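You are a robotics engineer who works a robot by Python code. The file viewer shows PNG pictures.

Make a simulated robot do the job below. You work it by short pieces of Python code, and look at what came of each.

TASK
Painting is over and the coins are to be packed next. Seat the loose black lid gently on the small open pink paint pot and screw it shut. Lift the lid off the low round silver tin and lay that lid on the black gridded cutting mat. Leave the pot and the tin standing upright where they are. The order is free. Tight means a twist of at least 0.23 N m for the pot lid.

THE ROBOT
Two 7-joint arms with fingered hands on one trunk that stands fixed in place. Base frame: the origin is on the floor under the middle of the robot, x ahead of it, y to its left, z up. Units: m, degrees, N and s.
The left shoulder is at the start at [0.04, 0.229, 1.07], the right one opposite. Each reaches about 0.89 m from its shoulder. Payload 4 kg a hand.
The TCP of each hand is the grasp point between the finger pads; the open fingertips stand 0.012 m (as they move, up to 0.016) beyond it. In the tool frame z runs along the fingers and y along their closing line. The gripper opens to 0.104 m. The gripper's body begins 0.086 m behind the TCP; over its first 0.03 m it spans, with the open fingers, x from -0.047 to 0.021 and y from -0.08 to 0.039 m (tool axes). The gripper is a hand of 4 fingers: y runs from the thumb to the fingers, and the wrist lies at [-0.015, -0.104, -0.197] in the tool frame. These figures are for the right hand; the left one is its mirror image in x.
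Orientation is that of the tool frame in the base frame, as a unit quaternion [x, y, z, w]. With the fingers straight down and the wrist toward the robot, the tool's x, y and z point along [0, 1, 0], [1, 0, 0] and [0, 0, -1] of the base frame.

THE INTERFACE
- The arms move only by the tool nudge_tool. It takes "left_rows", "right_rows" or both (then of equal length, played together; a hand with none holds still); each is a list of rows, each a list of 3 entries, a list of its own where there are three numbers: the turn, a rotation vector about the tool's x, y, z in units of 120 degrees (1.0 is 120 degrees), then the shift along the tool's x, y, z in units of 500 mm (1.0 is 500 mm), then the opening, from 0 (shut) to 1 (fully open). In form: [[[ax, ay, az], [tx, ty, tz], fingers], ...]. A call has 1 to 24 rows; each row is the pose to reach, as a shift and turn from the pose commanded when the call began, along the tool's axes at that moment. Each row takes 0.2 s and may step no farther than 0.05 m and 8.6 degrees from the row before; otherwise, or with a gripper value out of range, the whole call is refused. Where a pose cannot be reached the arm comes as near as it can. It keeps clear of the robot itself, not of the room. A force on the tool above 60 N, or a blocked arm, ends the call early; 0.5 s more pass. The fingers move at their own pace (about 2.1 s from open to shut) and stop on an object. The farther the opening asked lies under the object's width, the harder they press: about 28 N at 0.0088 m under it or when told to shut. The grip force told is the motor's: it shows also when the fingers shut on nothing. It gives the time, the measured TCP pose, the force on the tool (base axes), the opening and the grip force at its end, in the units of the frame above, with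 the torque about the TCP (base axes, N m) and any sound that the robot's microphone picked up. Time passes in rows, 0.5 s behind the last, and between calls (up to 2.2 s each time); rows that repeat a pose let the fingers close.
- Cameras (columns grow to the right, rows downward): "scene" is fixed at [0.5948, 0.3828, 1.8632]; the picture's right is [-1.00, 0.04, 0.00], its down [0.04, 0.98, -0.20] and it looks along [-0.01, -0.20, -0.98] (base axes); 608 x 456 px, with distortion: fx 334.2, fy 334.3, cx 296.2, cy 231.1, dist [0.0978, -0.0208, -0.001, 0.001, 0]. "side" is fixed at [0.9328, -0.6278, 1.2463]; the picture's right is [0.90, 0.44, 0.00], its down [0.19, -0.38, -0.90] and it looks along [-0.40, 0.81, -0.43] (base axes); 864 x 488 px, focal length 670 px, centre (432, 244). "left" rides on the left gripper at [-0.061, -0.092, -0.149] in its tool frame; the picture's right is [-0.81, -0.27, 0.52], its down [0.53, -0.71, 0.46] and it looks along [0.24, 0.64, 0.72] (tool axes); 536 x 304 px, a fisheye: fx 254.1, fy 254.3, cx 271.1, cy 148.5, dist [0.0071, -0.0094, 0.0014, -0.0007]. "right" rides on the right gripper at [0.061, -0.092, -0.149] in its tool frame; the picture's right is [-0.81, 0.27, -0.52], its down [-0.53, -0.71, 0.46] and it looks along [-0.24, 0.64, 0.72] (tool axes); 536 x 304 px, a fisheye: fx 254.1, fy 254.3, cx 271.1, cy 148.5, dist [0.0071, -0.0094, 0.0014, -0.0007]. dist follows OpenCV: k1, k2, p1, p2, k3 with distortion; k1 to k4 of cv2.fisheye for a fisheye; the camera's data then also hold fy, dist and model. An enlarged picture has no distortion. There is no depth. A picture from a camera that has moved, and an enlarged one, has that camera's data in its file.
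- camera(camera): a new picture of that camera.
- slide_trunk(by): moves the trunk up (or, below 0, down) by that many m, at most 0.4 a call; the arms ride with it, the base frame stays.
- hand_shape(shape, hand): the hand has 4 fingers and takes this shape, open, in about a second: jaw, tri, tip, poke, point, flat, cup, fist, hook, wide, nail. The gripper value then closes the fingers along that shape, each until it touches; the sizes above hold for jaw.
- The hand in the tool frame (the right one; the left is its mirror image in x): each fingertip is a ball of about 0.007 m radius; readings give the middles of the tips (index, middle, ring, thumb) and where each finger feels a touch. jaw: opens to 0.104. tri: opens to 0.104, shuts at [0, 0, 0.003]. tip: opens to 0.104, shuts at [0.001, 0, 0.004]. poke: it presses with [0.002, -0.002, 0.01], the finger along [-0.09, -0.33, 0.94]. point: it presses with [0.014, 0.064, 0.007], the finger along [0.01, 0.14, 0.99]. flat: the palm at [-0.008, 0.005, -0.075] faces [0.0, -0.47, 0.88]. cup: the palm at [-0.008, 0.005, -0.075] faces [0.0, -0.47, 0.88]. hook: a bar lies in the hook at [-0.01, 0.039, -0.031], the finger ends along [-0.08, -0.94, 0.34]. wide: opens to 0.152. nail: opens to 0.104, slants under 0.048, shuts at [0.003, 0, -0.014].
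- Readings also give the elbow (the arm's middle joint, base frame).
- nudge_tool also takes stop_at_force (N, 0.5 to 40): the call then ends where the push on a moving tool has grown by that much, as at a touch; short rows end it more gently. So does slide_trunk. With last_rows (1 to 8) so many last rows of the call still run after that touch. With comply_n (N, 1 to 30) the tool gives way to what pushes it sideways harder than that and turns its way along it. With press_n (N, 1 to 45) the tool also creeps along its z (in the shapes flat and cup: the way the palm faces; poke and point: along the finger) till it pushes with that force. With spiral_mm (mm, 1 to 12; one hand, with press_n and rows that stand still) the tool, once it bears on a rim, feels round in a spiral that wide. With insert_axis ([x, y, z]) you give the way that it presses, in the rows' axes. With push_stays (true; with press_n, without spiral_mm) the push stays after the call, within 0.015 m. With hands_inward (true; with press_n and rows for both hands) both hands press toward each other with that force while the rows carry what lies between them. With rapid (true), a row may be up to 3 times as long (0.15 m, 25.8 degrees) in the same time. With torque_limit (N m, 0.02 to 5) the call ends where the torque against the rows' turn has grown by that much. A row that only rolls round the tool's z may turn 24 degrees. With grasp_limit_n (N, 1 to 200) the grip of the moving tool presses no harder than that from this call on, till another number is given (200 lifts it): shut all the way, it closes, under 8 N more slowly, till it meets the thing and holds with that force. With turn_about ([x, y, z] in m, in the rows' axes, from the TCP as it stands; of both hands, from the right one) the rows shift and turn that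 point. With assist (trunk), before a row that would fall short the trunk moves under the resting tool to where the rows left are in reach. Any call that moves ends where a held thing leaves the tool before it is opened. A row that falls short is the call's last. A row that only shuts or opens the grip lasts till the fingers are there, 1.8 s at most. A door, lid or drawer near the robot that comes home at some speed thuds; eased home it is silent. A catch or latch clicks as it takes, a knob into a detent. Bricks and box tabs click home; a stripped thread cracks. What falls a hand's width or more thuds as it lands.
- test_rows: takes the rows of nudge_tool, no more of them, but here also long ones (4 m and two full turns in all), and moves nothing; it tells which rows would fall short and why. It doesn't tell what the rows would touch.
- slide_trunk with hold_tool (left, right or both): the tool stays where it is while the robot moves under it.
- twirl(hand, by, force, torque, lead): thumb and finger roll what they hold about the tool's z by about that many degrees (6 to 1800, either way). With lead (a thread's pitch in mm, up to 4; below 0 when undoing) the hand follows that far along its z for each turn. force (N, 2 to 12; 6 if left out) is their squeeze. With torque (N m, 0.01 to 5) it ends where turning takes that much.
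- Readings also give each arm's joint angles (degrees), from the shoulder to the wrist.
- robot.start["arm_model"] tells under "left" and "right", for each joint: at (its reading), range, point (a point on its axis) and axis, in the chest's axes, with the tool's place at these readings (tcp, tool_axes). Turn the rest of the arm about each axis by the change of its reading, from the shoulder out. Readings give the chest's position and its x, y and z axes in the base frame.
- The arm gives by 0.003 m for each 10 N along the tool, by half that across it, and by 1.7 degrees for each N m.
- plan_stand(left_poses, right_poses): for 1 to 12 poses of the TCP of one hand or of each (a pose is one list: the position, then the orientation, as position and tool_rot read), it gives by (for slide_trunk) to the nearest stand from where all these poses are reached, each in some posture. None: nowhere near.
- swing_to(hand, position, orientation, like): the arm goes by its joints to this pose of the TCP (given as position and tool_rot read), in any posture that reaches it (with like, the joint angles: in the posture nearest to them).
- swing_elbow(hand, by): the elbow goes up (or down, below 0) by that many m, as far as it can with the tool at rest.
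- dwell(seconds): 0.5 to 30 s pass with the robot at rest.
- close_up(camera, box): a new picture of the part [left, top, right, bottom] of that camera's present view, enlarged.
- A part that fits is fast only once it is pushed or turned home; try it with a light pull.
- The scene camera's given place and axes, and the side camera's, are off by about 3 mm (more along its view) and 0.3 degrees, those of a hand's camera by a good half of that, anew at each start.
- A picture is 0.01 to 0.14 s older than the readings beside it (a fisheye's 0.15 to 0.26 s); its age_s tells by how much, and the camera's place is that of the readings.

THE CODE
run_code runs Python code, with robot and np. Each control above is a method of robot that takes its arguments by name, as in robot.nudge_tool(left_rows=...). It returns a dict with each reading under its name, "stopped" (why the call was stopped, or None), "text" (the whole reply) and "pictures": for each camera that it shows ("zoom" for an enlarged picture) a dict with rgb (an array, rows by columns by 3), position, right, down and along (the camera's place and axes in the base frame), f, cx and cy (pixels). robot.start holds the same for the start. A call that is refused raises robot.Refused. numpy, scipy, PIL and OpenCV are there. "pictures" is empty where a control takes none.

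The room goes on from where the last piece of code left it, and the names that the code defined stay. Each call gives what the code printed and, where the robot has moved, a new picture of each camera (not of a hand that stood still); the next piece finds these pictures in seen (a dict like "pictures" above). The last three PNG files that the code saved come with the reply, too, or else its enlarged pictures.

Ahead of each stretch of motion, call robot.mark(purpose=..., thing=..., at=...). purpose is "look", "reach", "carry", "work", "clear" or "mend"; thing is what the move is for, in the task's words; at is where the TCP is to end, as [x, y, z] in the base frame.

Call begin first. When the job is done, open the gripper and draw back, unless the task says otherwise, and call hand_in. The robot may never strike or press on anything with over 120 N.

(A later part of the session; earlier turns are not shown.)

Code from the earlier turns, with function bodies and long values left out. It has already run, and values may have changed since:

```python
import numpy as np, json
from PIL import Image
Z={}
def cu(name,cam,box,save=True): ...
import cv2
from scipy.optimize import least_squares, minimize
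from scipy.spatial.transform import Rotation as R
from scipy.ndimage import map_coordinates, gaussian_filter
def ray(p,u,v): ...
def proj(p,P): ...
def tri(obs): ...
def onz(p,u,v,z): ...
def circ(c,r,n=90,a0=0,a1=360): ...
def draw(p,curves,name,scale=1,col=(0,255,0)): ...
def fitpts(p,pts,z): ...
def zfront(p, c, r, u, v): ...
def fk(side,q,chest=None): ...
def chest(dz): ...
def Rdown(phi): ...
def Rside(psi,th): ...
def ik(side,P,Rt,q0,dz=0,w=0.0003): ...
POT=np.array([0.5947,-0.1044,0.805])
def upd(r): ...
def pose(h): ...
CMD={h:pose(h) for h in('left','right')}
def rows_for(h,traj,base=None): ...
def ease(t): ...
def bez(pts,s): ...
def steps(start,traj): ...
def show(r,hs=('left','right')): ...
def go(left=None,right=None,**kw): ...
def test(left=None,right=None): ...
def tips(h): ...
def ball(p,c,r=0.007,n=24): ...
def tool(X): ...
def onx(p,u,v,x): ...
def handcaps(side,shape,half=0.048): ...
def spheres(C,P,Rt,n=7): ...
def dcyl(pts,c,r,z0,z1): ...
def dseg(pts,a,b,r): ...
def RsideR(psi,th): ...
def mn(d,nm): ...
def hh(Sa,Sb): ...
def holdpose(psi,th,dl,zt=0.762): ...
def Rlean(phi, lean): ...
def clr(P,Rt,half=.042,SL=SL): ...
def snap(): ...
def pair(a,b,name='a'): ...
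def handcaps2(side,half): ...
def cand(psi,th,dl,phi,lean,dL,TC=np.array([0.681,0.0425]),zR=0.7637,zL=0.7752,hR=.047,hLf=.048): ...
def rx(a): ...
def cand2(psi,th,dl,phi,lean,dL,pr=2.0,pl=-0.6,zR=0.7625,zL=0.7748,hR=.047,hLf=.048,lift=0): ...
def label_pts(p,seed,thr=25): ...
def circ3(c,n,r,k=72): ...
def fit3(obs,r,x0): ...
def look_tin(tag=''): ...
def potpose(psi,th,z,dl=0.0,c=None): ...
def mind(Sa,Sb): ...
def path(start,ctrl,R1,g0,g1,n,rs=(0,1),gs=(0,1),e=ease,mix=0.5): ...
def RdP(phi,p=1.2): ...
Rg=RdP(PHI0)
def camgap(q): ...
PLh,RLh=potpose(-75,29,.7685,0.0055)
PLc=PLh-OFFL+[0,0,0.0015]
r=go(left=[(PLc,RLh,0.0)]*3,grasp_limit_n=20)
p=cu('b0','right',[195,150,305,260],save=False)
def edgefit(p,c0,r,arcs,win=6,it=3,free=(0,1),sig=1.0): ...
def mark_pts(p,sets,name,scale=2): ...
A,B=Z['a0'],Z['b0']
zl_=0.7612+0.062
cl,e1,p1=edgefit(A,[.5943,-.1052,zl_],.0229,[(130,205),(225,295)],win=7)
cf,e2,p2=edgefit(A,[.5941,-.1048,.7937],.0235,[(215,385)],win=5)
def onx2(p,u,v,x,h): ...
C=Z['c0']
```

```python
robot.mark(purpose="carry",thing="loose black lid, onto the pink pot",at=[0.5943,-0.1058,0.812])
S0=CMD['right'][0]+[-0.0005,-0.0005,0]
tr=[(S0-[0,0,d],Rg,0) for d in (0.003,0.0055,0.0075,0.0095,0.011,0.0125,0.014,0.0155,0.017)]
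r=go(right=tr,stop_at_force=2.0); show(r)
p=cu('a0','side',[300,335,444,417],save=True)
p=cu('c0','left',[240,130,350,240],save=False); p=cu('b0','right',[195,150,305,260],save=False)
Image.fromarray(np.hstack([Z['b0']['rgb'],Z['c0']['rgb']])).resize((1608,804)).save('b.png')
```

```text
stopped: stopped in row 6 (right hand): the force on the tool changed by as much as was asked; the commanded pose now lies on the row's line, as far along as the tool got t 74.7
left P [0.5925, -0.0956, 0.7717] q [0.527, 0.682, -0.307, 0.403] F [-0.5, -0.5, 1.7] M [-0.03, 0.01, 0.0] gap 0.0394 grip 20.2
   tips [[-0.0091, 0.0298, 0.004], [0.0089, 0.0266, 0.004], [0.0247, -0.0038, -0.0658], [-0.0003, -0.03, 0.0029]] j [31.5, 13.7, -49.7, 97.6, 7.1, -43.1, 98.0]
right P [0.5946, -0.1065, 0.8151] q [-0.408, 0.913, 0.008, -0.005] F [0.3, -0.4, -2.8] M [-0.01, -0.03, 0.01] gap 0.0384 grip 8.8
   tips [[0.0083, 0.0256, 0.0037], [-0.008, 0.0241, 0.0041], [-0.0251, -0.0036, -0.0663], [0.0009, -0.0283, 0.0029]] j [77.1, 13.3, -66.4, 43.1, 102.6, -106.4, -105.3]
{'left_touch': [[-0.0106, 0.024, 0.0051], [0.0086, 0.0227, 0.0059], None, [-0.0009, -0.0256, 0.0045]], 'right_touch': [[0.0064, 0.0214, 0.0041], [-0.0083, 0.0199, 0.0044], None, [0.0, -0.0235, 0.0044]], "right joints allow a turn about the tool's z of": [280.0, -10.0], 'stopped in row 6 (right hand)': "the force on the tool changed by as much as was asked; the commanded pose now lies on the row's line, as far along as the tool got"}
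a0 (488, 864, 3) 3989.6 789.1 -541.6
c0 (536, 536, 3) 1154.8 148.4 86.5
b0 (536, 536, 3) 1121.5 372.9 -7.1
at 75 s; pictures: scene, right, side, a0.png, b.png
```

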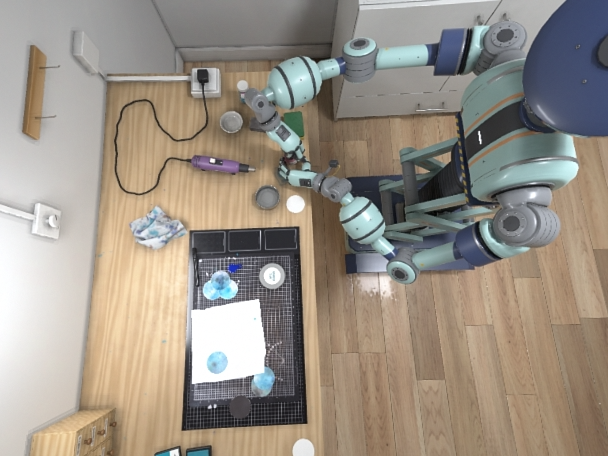

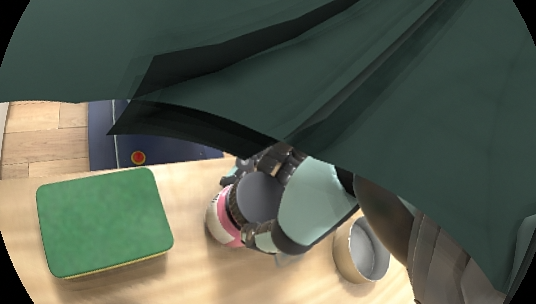

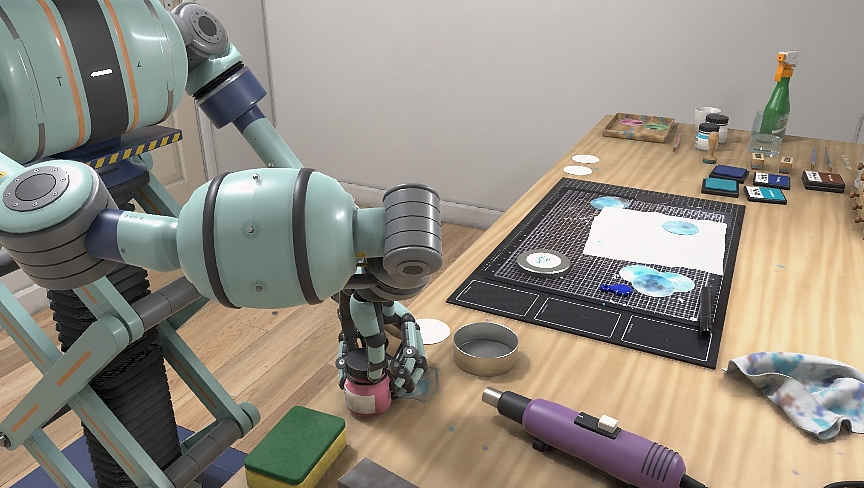

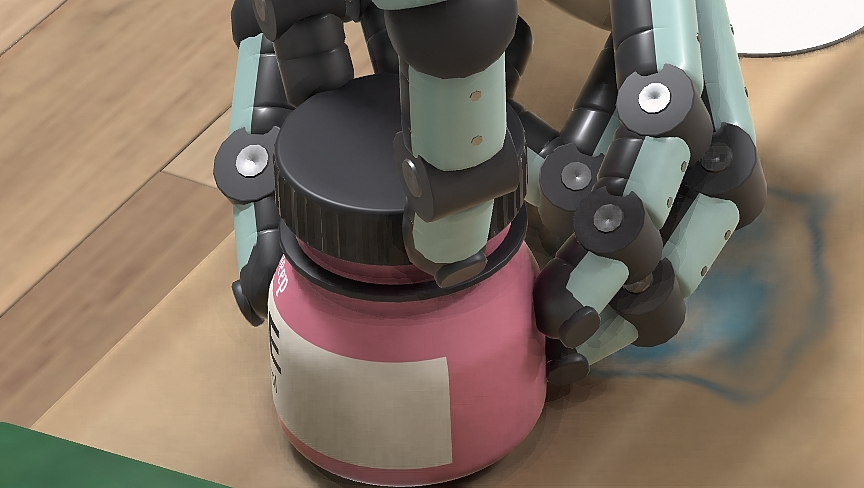

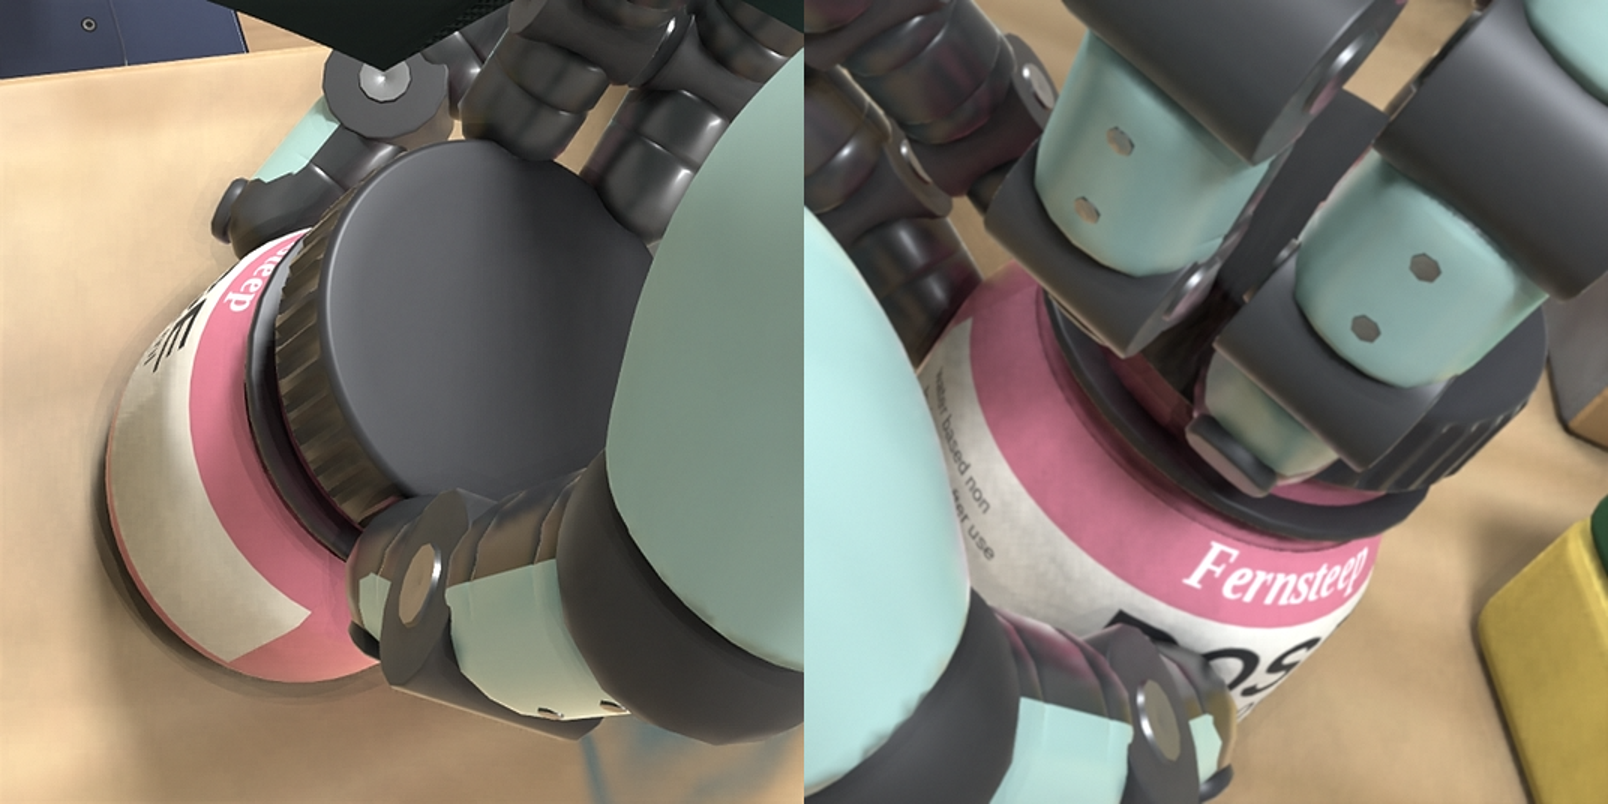

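```python
def Rz(a): return R.from_rotvec([0,0,np.radians(a)]).as_matrix()
def turn_rows(start,angs,ctool=(0.0003,-0.0006,0.007),g=0,dz=None):
    P0,R0=start; c=P0+R0@np.array(ctool)
    return [(c+Rz(-a)@(P0-c)+[0,0,0 if dz is None else dz[i]],Rz(-a)@R0,g) for i,a in enumerate(angs)]
def phi_now():
    y=pose('right')[1][:,1]; return np.degrees(np.arctan2(-y[1],-y[0]))%360
CMD['right']=(np.r_[S0[:2],0.8140],Rg)
angs=np.cumsum([3,6]+[8.3]*20+[5,2])
tr=turn_rows(CMD['right'],angs)
t=robot.test_rows(right_rows=rows_for('right',tr))['text']; print(t)
if t.startswith('every row'):
    robot.mark(purpose="work",thing="black lid, screwing it onto the pink pot",at=[0.5945,-0.1060,0.811])
    r=go(right=tr,press_n=2.5,torque_limit=0.2); show(r); print('phi',phi_now())
    p=cu('a0','side',[300,335,444,417],save=True)
    p=cu('c0','left',[240,130,350,240],save=False); p=cu('b0','right',[195,150,305,260],save=False)
    Image.fromarray(np.hstack([Z['b0']['rgb'],Z['c0']['rgb']])).resize((1608,804)).save('b.png')
```

```text
right hand would fall short: row 23, 24 (row 23: joint 6 at its end (1 is at the shoulder); short by 0.001 m and 166.0 degrees; another posture of the arm reaches the last pose; with assist the robot looks for a place from which the rows are in reach)
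right fingertips at the last pose, as now bent (base frame): [[0.619, -0.118, 0.813], [0.606, -0.13, 0.813], [0.573, -0.12, 0.882], [0.574, -0.086, 0.813]]
at 75 s; pictures: scene, side
```

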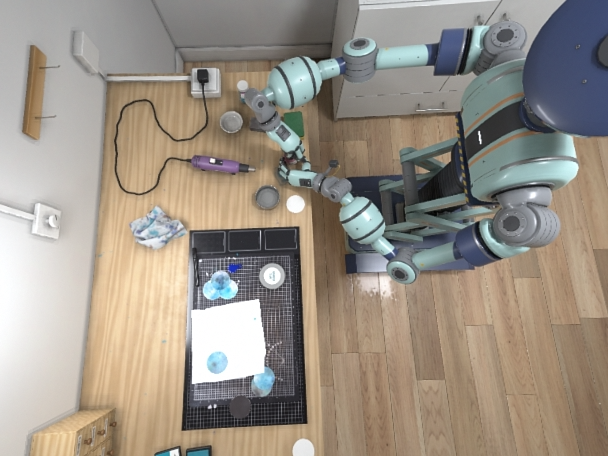

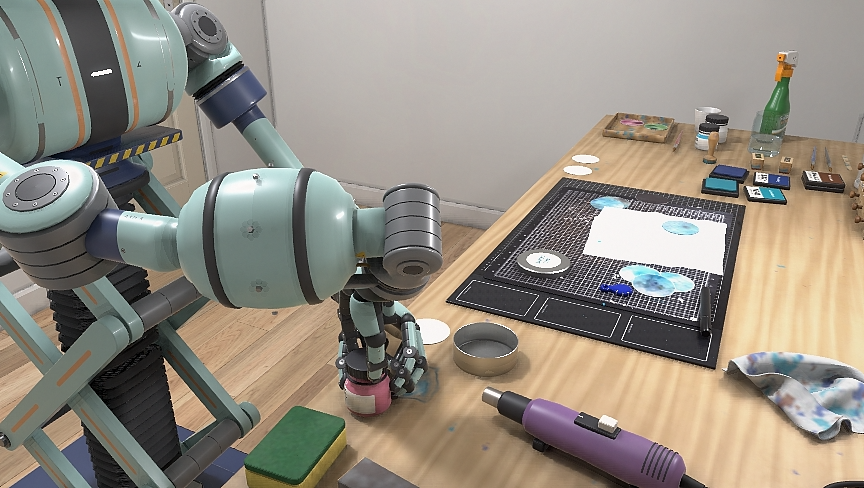

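```python
angs=np.cumsum([3,6]+[8.0]*20+[5,2])
tr=turn_rows(CMD['right'],angs)
t=robot.test_rows(right_rows=rows_for('right',tr))['text']; print(t)
def look_pot():
    cu('a0','side',[300,335,444,417],save=True)
    cu('c0','left',[240,130,350,240],save=False); cu('b0','right',[195,150,305,260],save=False)
    Image.fromarray(np.hstack([Z['b0']['rgb'],Z['c0']['rgb']])).resize((1608,804)).save('b.png')
if t.startswith('every row'):
    robot.mark(purpose="work",thing="black lid, screwing it onto the pink pot",at=[0.5945,-0.1060,0.811])
    r=go(right=tr,press_n=2.5,torque_limit=0.2); show(r); print('phi',phi_now())
    look_pot()
```

```text
every row is in reach
right fingertips at the last pose, as now bent (base frame): [[0.62, -0.115, 0.813], [0.609, -0.129, 0.813], [0.574, -0.123, 0.882], [0.572, -0.088, 0.813]]
stopped: None t 79.8
left P [0.593, -0.0957, 0.7713] q [0.527, 0.682, -0.307, 0.403] F [-0.4, 1.2, 0.6] M [-0.02, 0.01, -0.03] gap 0.0385 grip 20.0
   tips [[-0.0082, 0.028, 0.004], [0.0089, 0.0248, 0.004], [0.0247, -0.0038, -0.0658], [-0.0003, -0.03, 0.0029]] j [31.5, 13.8, -49.7, 97.5, 7.2, -43.0, 98.0]
right P [0.5934, -0.1068, 0.8121] q [0.9, 0.436, 0.008, 0.012] F [0.8, -2.4, 3.1] M [-0.01, -0.03, 0.09] gap 0.0389 grip 11.7
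   tips [[0.0083, 0.0256, 0.0037], [-0.0079, 0.0265, 0.0043], [-0.0251, -0.0036, -0.0663], [0.0, -0.0284, 0.0033]] j [60.4, 19.2, -61.1, 97.2, 20.9, -113.4, 88.5]
{'left_touch': [[-0.0088, 0.024, 0.0053], [0.008, 0.0216, 0.0061], None, [0.0003, -0.0258, 0.0037]], 'right_touch': [[0.0073, 0.0209, 0.0044], [-0.0077, 0.0208, 0.0036], None, [0.0003, -0.0225, 0.003]], "right joints allow a turn about the tool's z of": [110.0, -190.0]}
phi 141.69199823926888
a0 (488, 864, 3) 3989.6 789.1 -541.6
c0 (536, 536, 3) 1154.8 148.4 86.5
b0 (536, 536, 3) 1121.5 372.9 -7.1
at 80 s; pictures: scene, right, side, a0.png, b.png
```

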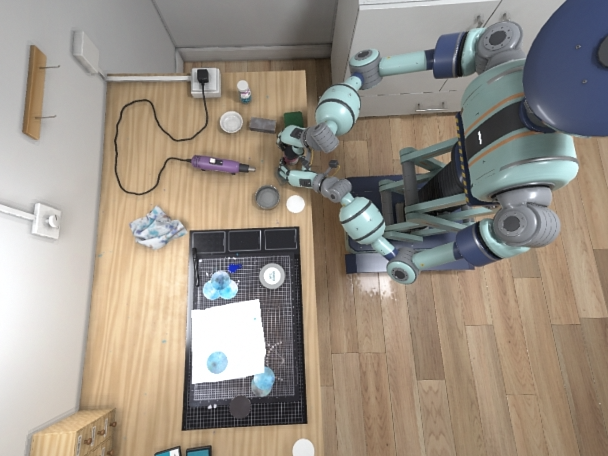

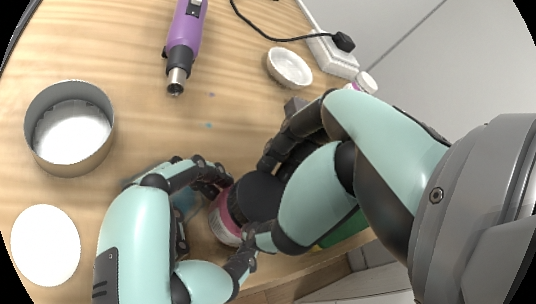

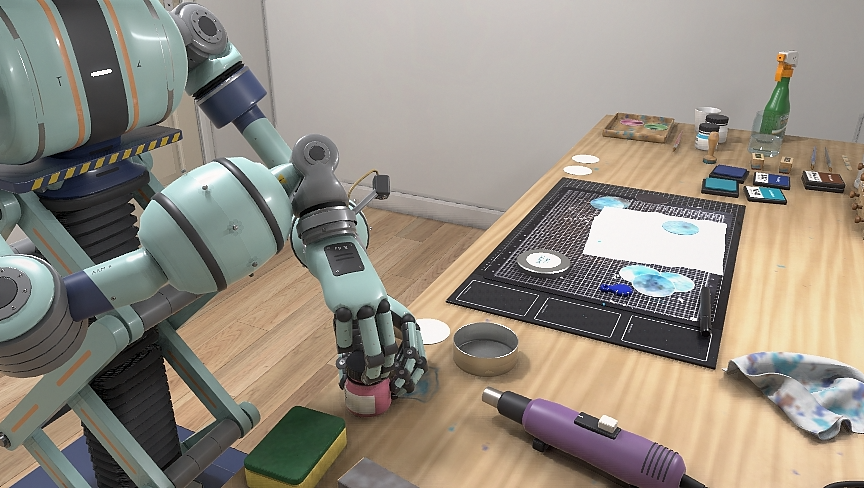

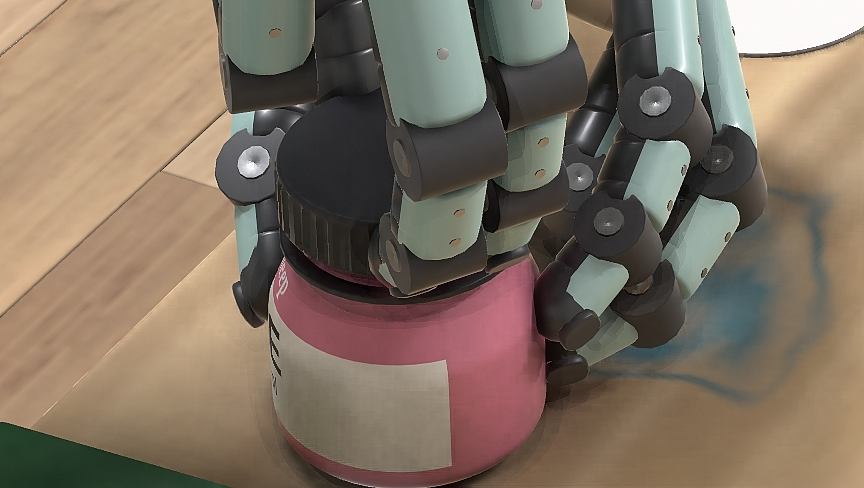

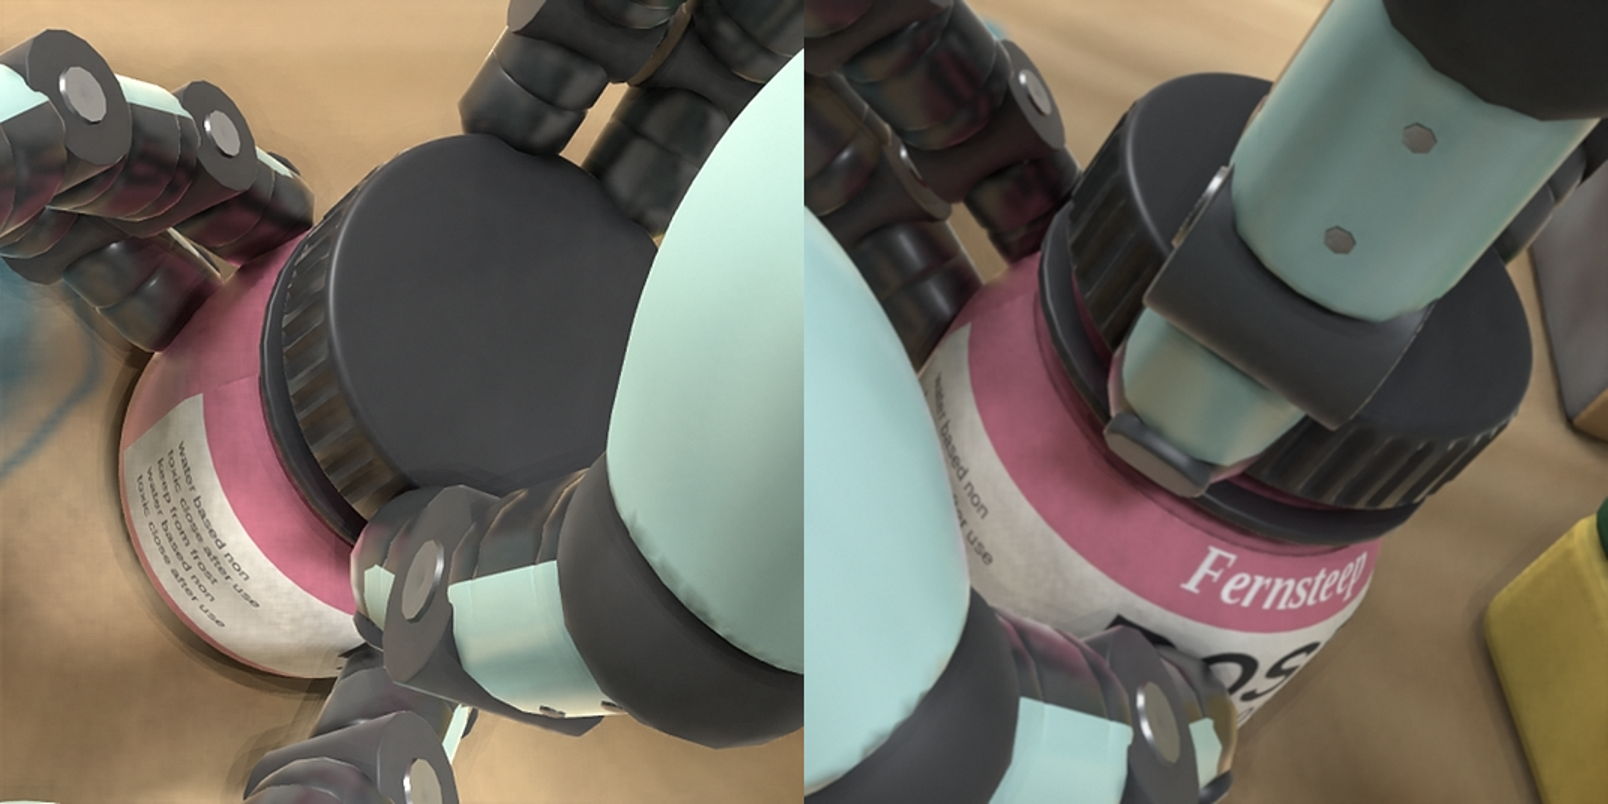

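```python
A=Z['a0']
for z in (0.809,0.810,0.811): 
    c,e,_=edgefit(A,[.5943,-.1056,z],.0229,[(140,205),(225,285)],win=7); print(z,np.round(c,4),round(e,3))
print('flange',edgefit(A,[.5941,-.1054,.7942],.0235,[(215,290)],win=4)[:2])
Pend,Rend=tr[-1][0].copy(),tr[-1][1]
AX=np.r_[(S0+Rg@np.array([0.0003,-0.0006,0.007]))[:2]+[0.0001,-0.0004]]
CMD['right']=(np.r_[Pend[:2],0.8098],Rend)
def regrip(phi0,incs,dzs,zend,g=0.54):
    P0,R0=CMD['right']; out=[(P0,R0,g)]; ph=phi0
    Pt=np.r_[AX,zend]-Rdown(phi0+sum(incs))@np.array([0.0003,-0.0006,0])
    for i,(a,d) in enumerate(zip(incs,dzs)):
        ph+=a; w=min(1,(i+1)/3)
        out.append((np.r_[P0[:2]*(1-w)+Pt[:2]*w,zend+d],RdP(ph,1.2*(1-w)) if phi0>141 and phi0<143 else Rdown(ph),g))
    return out
rows_back=regrip(142,[2,7,8.3,14,18,20,18,14,8.3,8.3,5,2.5],[.006,.011,.015,.015,.015,.015,.015,.015,.012,.007,.002,0],0.8091)
print(steps(CMD['right'],rows_back)); test(right=rows_back)
```

```text
0.809 [ 0.5932 -0.1046  0.809 ] 0.114
0.81 [ 0.594  -0.1055  0.81  ] 0.226
0.811 [ 0.5946 -0.106   0.811 ] 0.393
flange (array([ 0.59478145, -0.10654901,  0.7942    ]), np.float64(0.22245670415654145))
(np.float64(0.0053), np.float64(20.0))
every row is in reach
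right fingertips at the last pose, as now bent (base frame): [[0.587, -0.08, 0.805], [0.604, -0.08, 0.806], [0.619, -0.111, 0.876], [0.593, -0.134, 0.806]]
at 80 s; pictures: scene, side
```

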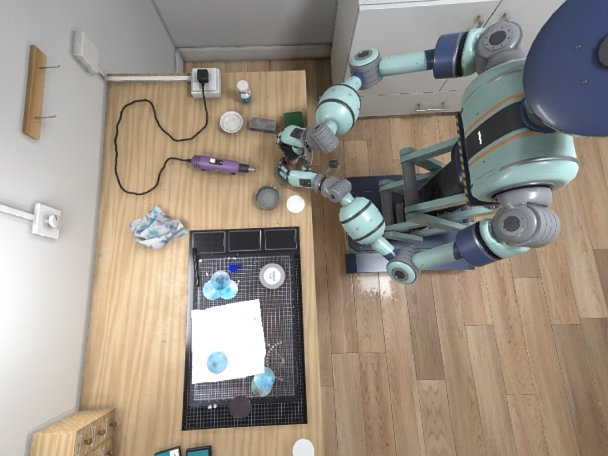

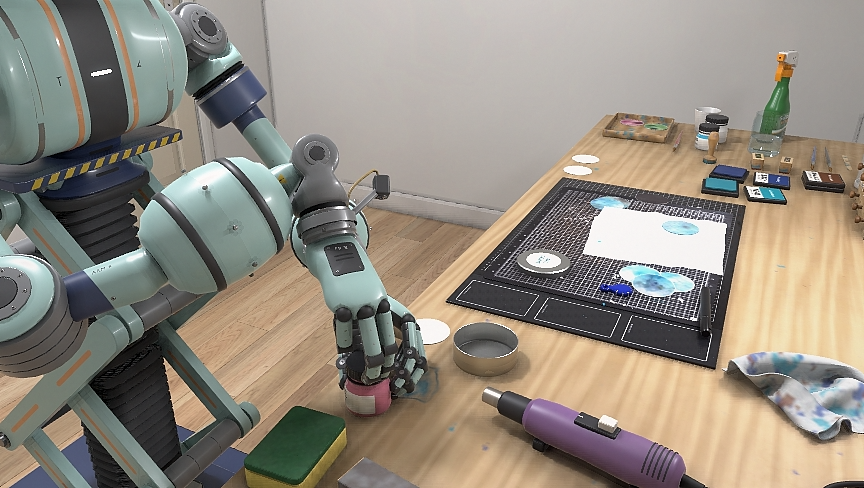

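```python
robot.mark(purpose="reach",thing="black lid, new grip for the next turn",at=[0.5945,-0.1058,0.8106])
r=go(right=rows_back[:1]); show(r,['right'])
assert r['right_finger_gap']>0.049
r=go(right=rows_back[1:]); show(r,['right']); print(phi_now())
if 'right_touch' not in r and np.linalg.norm(r['right_ft_force'])<2.5:
    r=go(right=[(*CMD['right'],0.0)]*2,grasp_limit_n=22); show(r); 
look_pot()
```

```text
stopped: None t 81.5
right P [0.5943, -0.107, 0.8099] q [0.898, 0.44, 0.005, 0.01] F [1.0, -0.5, 0.1] M [0.0, -0.01, -0.01] gap 0.0559 grip 0.1
   tips [[0.0089, 0.0349, 0.0038], [-0.009, 0.0356, 0.0038], [-0.025, -0.0071, -0.0564], [-0.0005, -0.0358, 0.0032]] j [60.3, 19.1, -61.1, 97.1, 21.2, -113.3, 88.2]
{'left_mean force': [-0.23, 1.15, -0.1], 'left_touch': [[-0.0086, 0.0233, 0.0042], [0.0075, 0.021, 0.0058], None, [-0.001, -0.0269, 0.0043]], 'right_mean force': [0.26, -1.34, 1.03], "right joints allow a turn about the tool's z of": [110.0, -190.0]}
stopped: None t 84.4
right P [0.5935, -0.105, 0.8097] q [0.023, 1.0, 0.001, 0.001] F [-0.6, 0.4, 0.4] M [0.0, 0.02, -0.03] gap 0.0559 grip 0.0
   tips [[0.0089, 0.0349, 0.0038], [-0.009, 0.0356, 0.0038], [-0.0247, -0.0068, -0.0553], [-0.0005, -0.0358, 0.0032]] j [64.5, 30.0, -56.1, 77.6, 91.1, -78.4, -49.3]
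{'left_touch': [[-0.009, 0.024, 0.006], [0.0065, 0.0211, 0.0058], None, [-0.0012, -0.026, 0.0047]], "right joints allow a turn about the tool's z of": [230.0, -70.0]}
267.364973149983
stopped: None t 85.9
left P [0.5933, -0.0965, 0.771] q [0.527, 0.682, -0.307, 0.403] F [-0.4, -0.3, 0.1] M [0.0, 0.04, 0.0] gap 0.0381 grip 19.8
   tips [[-0.0082, 0.028, 0.004], [0.0083, 0.0263, 0.0039], [0.0247, -0.0038, -0.0658], [0.0003, -0.0303, 0.0031]] j [31.5, 13.6, -49.7, 97.4, 7.1, -43.1, 98.0]
right P [0.5932, -0.1055, 0.8099] q [0.024, 1.0, 0.001, 0.0] F [-0.6, 0.7, -0.7] M [0.06, -0.02, -0.01] gap 0.0371 grip 15.1
   tips [[0.0086, 0.0234, 0.004], [-0.0093, 0.0249, 0.004], [-0.0256, -0.0072, -0.0585], [0.0, -0.0303, 0.0023]] j [64.4, 30.0, -56.1, 77.6, 91.0, -78.4, -49.2]
{'left_mean force': [0.09, -0.15, -0.05], 'left_touch': [[-0.0089, 0.0247, 0.0051], [0.0076, 0.0208, 0.0057], None, [-0.0005, -0.025, 0.004]], 'right_mean force': [-0.16, 0.07, 0.19], 'right_touch': [[0.008, 0.0184, 0.0041], [-0.009, 0.0193, 0.004], None, [-0.0003, -0.0248, 0.002]], "right joints allow a turn about the tool's z of": [230.0, -70.0]}
a0 (488, 864, 3) 3989.6 789.1 -541.6
c0 (536, 536, 3) 1154.8 148.4 86.5
b0 (536, 536, 3) 1121.5 372.9 -7.1
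at 86 s; pictures: scene, right, side, a0.png, b.png
```

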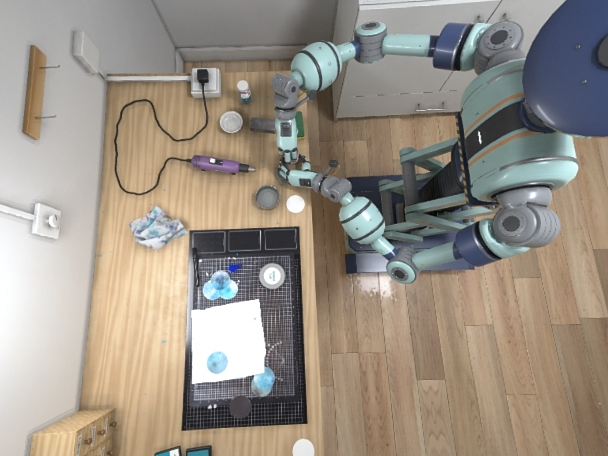

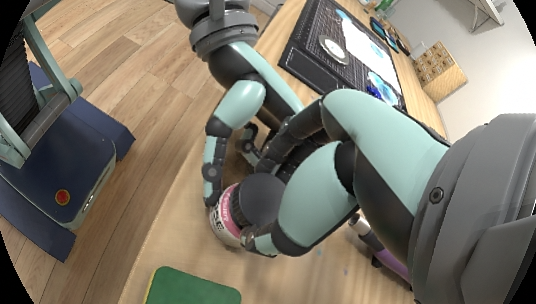

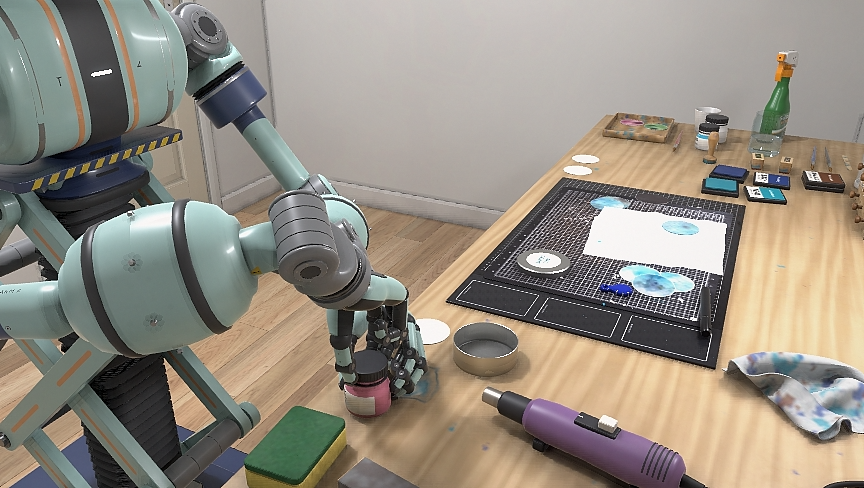

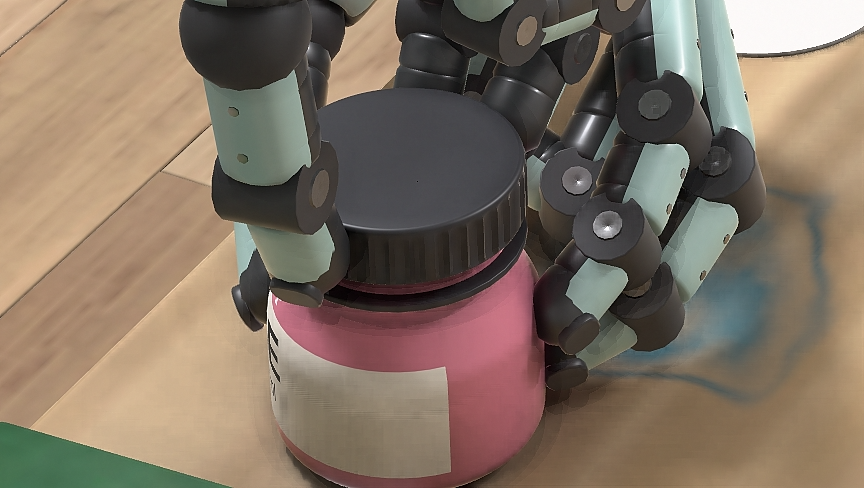

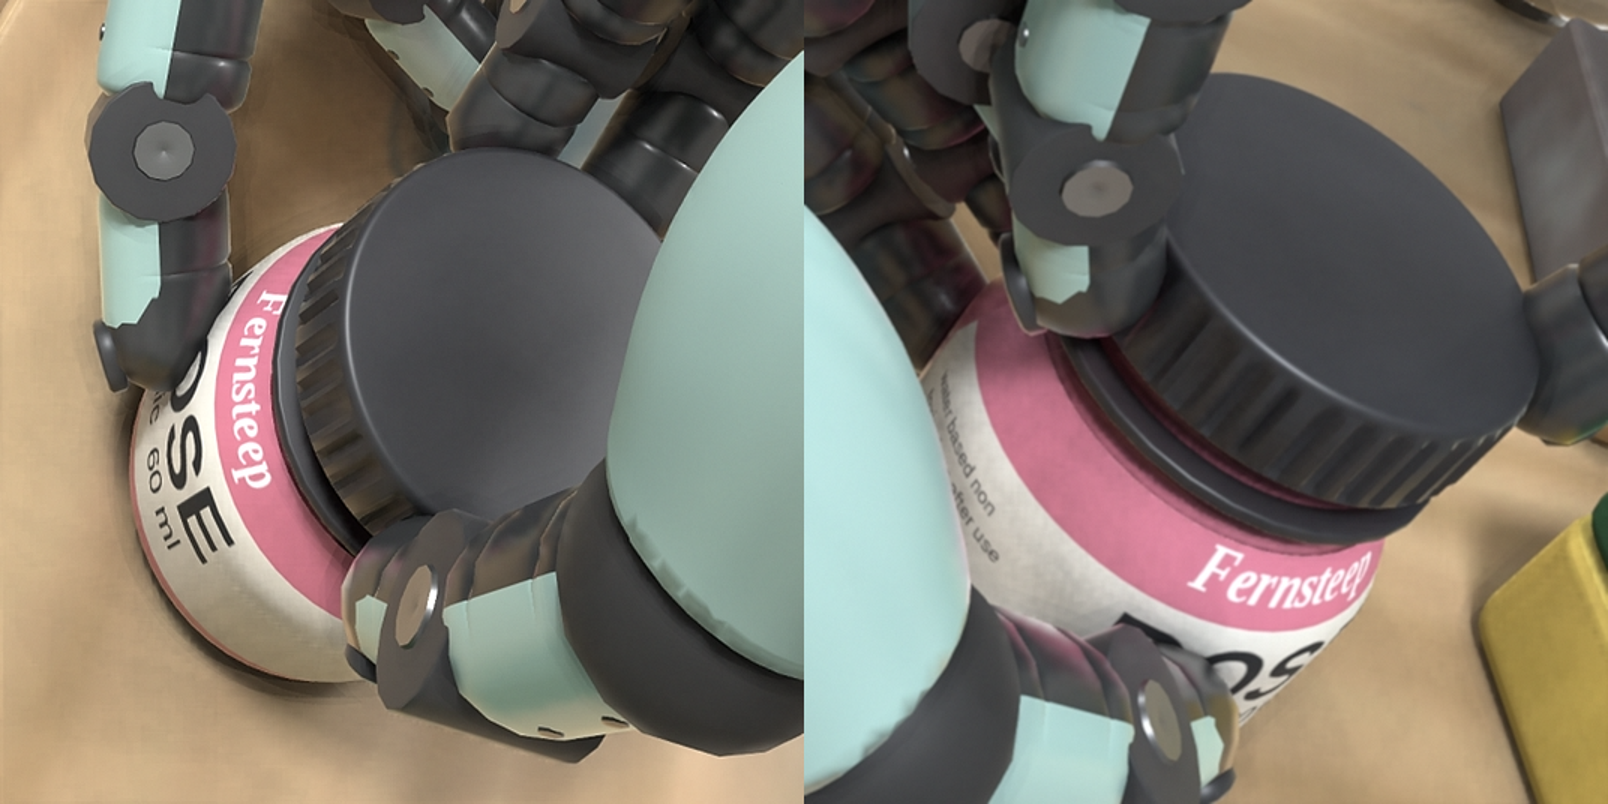

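```python
robot.mark(purpose="work",thing="black lid, screwing it onto the pink pot",at=[0.5945,-0.1065,0.808])
angs=np.cumsum([3,6]+[7.6]*15+[5,2])
tr=turn_rows(CMD['right'],angs,ctool=(0.0,-0.0018,0.005))
t=robot.test_rows(right_rows=rows_for('right',tr))['text']; print(t)
if t.startswith('every row'):
    r=go(right=tr,press_n=2.5,torque_limit=0.25); show(r); print('phi',phi_now())
    look_pot()
```

```text
every row is in reach
right fingertips at the last pose, as now bent (base frame): [[0.619, -0.118, 0.806], [0.607, -0.132, 0.806], [0.573, -0.123, 0.867], [0.574, -0.089, 0.806]]
stopped: stopped in row 19 (left hand): the held thing left the tool; the commanded pose is now the measured one t 91.2
left P [0.5944, -0.0875, 0.7721] q [0.528, 0.683, -0.306, 0.4] F [-1.9, 2.9, 0.7] M [-0.03, 0.03, -0.08] gap 0.0327 grip 6.1
   tips [[-0.0089, 0.0232, 0.0041], [0.0092, 0.0211, 0.0029], [0.0252, -0.0055, -0.0604], [0.0012, -0.0211, 0.002]] j [31.7, 14.8, -49.7, 98.0, 8.4, -43.2, 97.5]
right P [0.5957, -0.1145, 0.8085] q [0.918, 0.397, 0.008, 0.011] F [1.6, -3.6, 0.2] M [-0.12, -0.07, 0.04] gap 0.0348 grip 22.3
   tips [[0.0086, 0.0234, 0.004], [-0.0096, 0.0253, 0.0043], [-0.025, -0.005, -0.0662], [0.0005, -0.0276, 0.0028]] j [57.6, 17.1, -57.0, 95.4, 16.2, -116.3, 88.3]
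{'left_touch': [None, None, None, [-0.0019, -0.0206, 0.0068]], 'right_touch': [[0.0077, 0.0199, 0.0034], [-0.0075, 0.0205, 0.0043], None, [0.0012, -0.0237, 0.0013]], "right joints allow a turn about the tool's z of": [100.0, -200.0], 'stopped in row 19 (left hand)': 'the held thing left the tool; the commanded pose is now the measured one'}
phi 136.7687582854059
a0 (488, 864, 3) 3989.6 789.1 -541.6
c0 (536, 536, 3) 1154.8 148.4 86.5
b0 (536, 536, 3) 1121.5 372.9 -7.1
at 91 s; pictures: scene, right, left, side, a0.png, b.png
```

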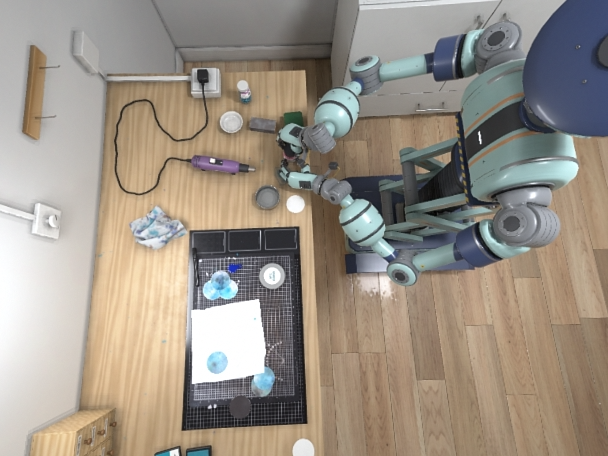

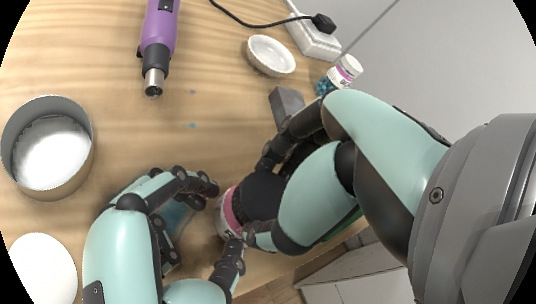

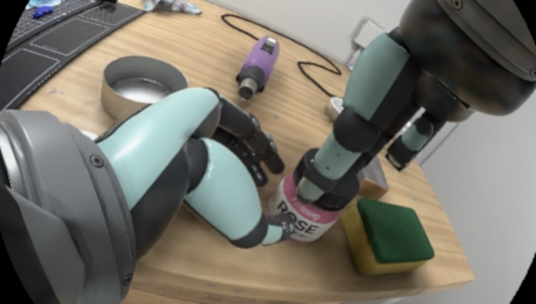

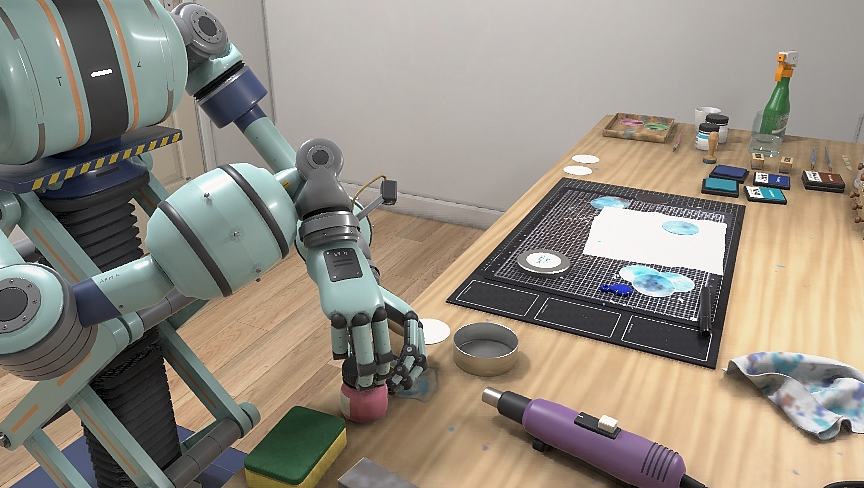

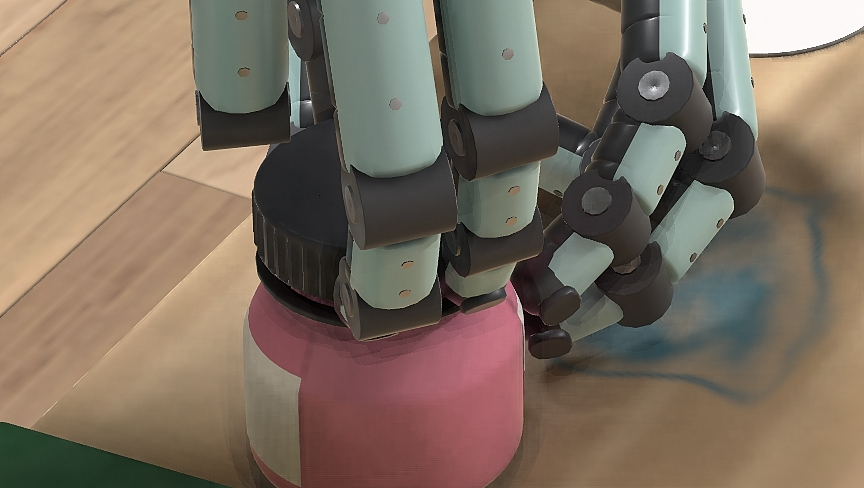

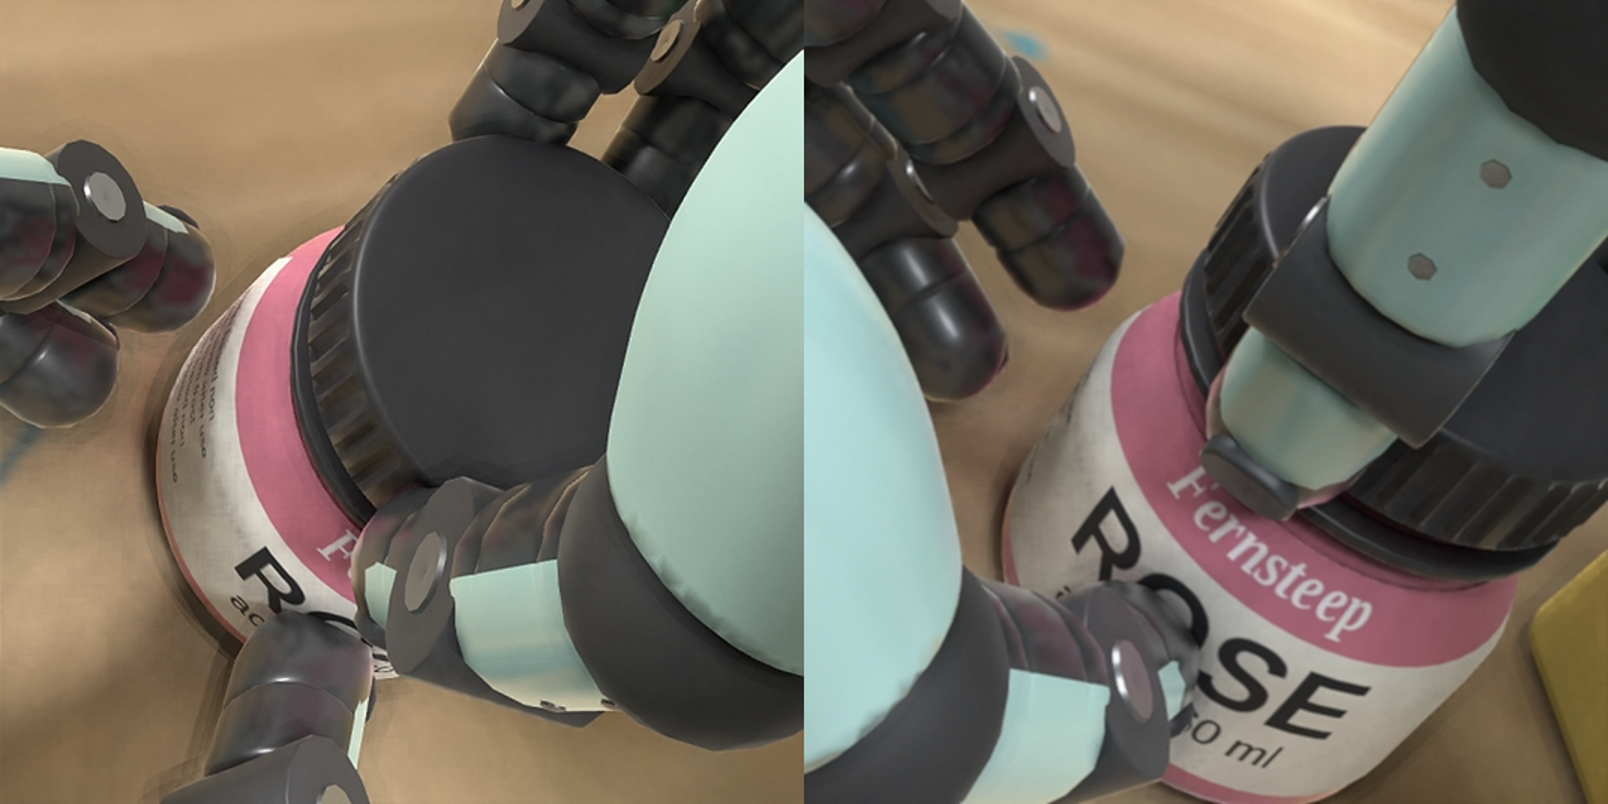

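```python
p=cu('a1','side',[330,360,402,430],save=False)
Image.fromarray(p['rgb']).resize((1728,976),Image.LANCZOS).save('a.png')
p=cu('c1','left',[275,150,375,245],save=False); draw(p,[],'c',2)
A=Z['a0']
for z in (0.807,0.808,0.809): 
    c,e,_=edgefit(A,[.5942,-.1145,z],.0229,[(160,205),(225,270)],win=9); print(z,np.round(c,4),round(e,3))
print(tips('right'),tips('left'))
```

```text
a1 (488, 864, 3) 4673.5 892.1 -808.7
c1 (536, 536, 3) 1215.0 -18.8 6.6
0.807 [ 0.5931 -0.1141  0.807 ] 0.558
0.808 [ 0.5936 -0.1141  0.808 ] 0.323
0.809 [ 0.5944 -0.1147  0.809 ] 0.402
[[ 0.61872619 -0.12431067  0.80517356]
 [ 0.60765339 -0.13887792  0.80481578]
 [ 0.57338814 -0.12837775  0.87439407]
 [ 0.57600581 -0.09527659  0.80497167]] [[ 0.61883429 -0.08929357  0.77793169]
 [ 0.61433649 -0.08018499  0.76275725]
 [ 0.57251993 -0.02606394  0.77986682]
 [ 0.57429537 -0.09397698  0.76997804]]
at 91 s; pictures: a.png, c.png
```

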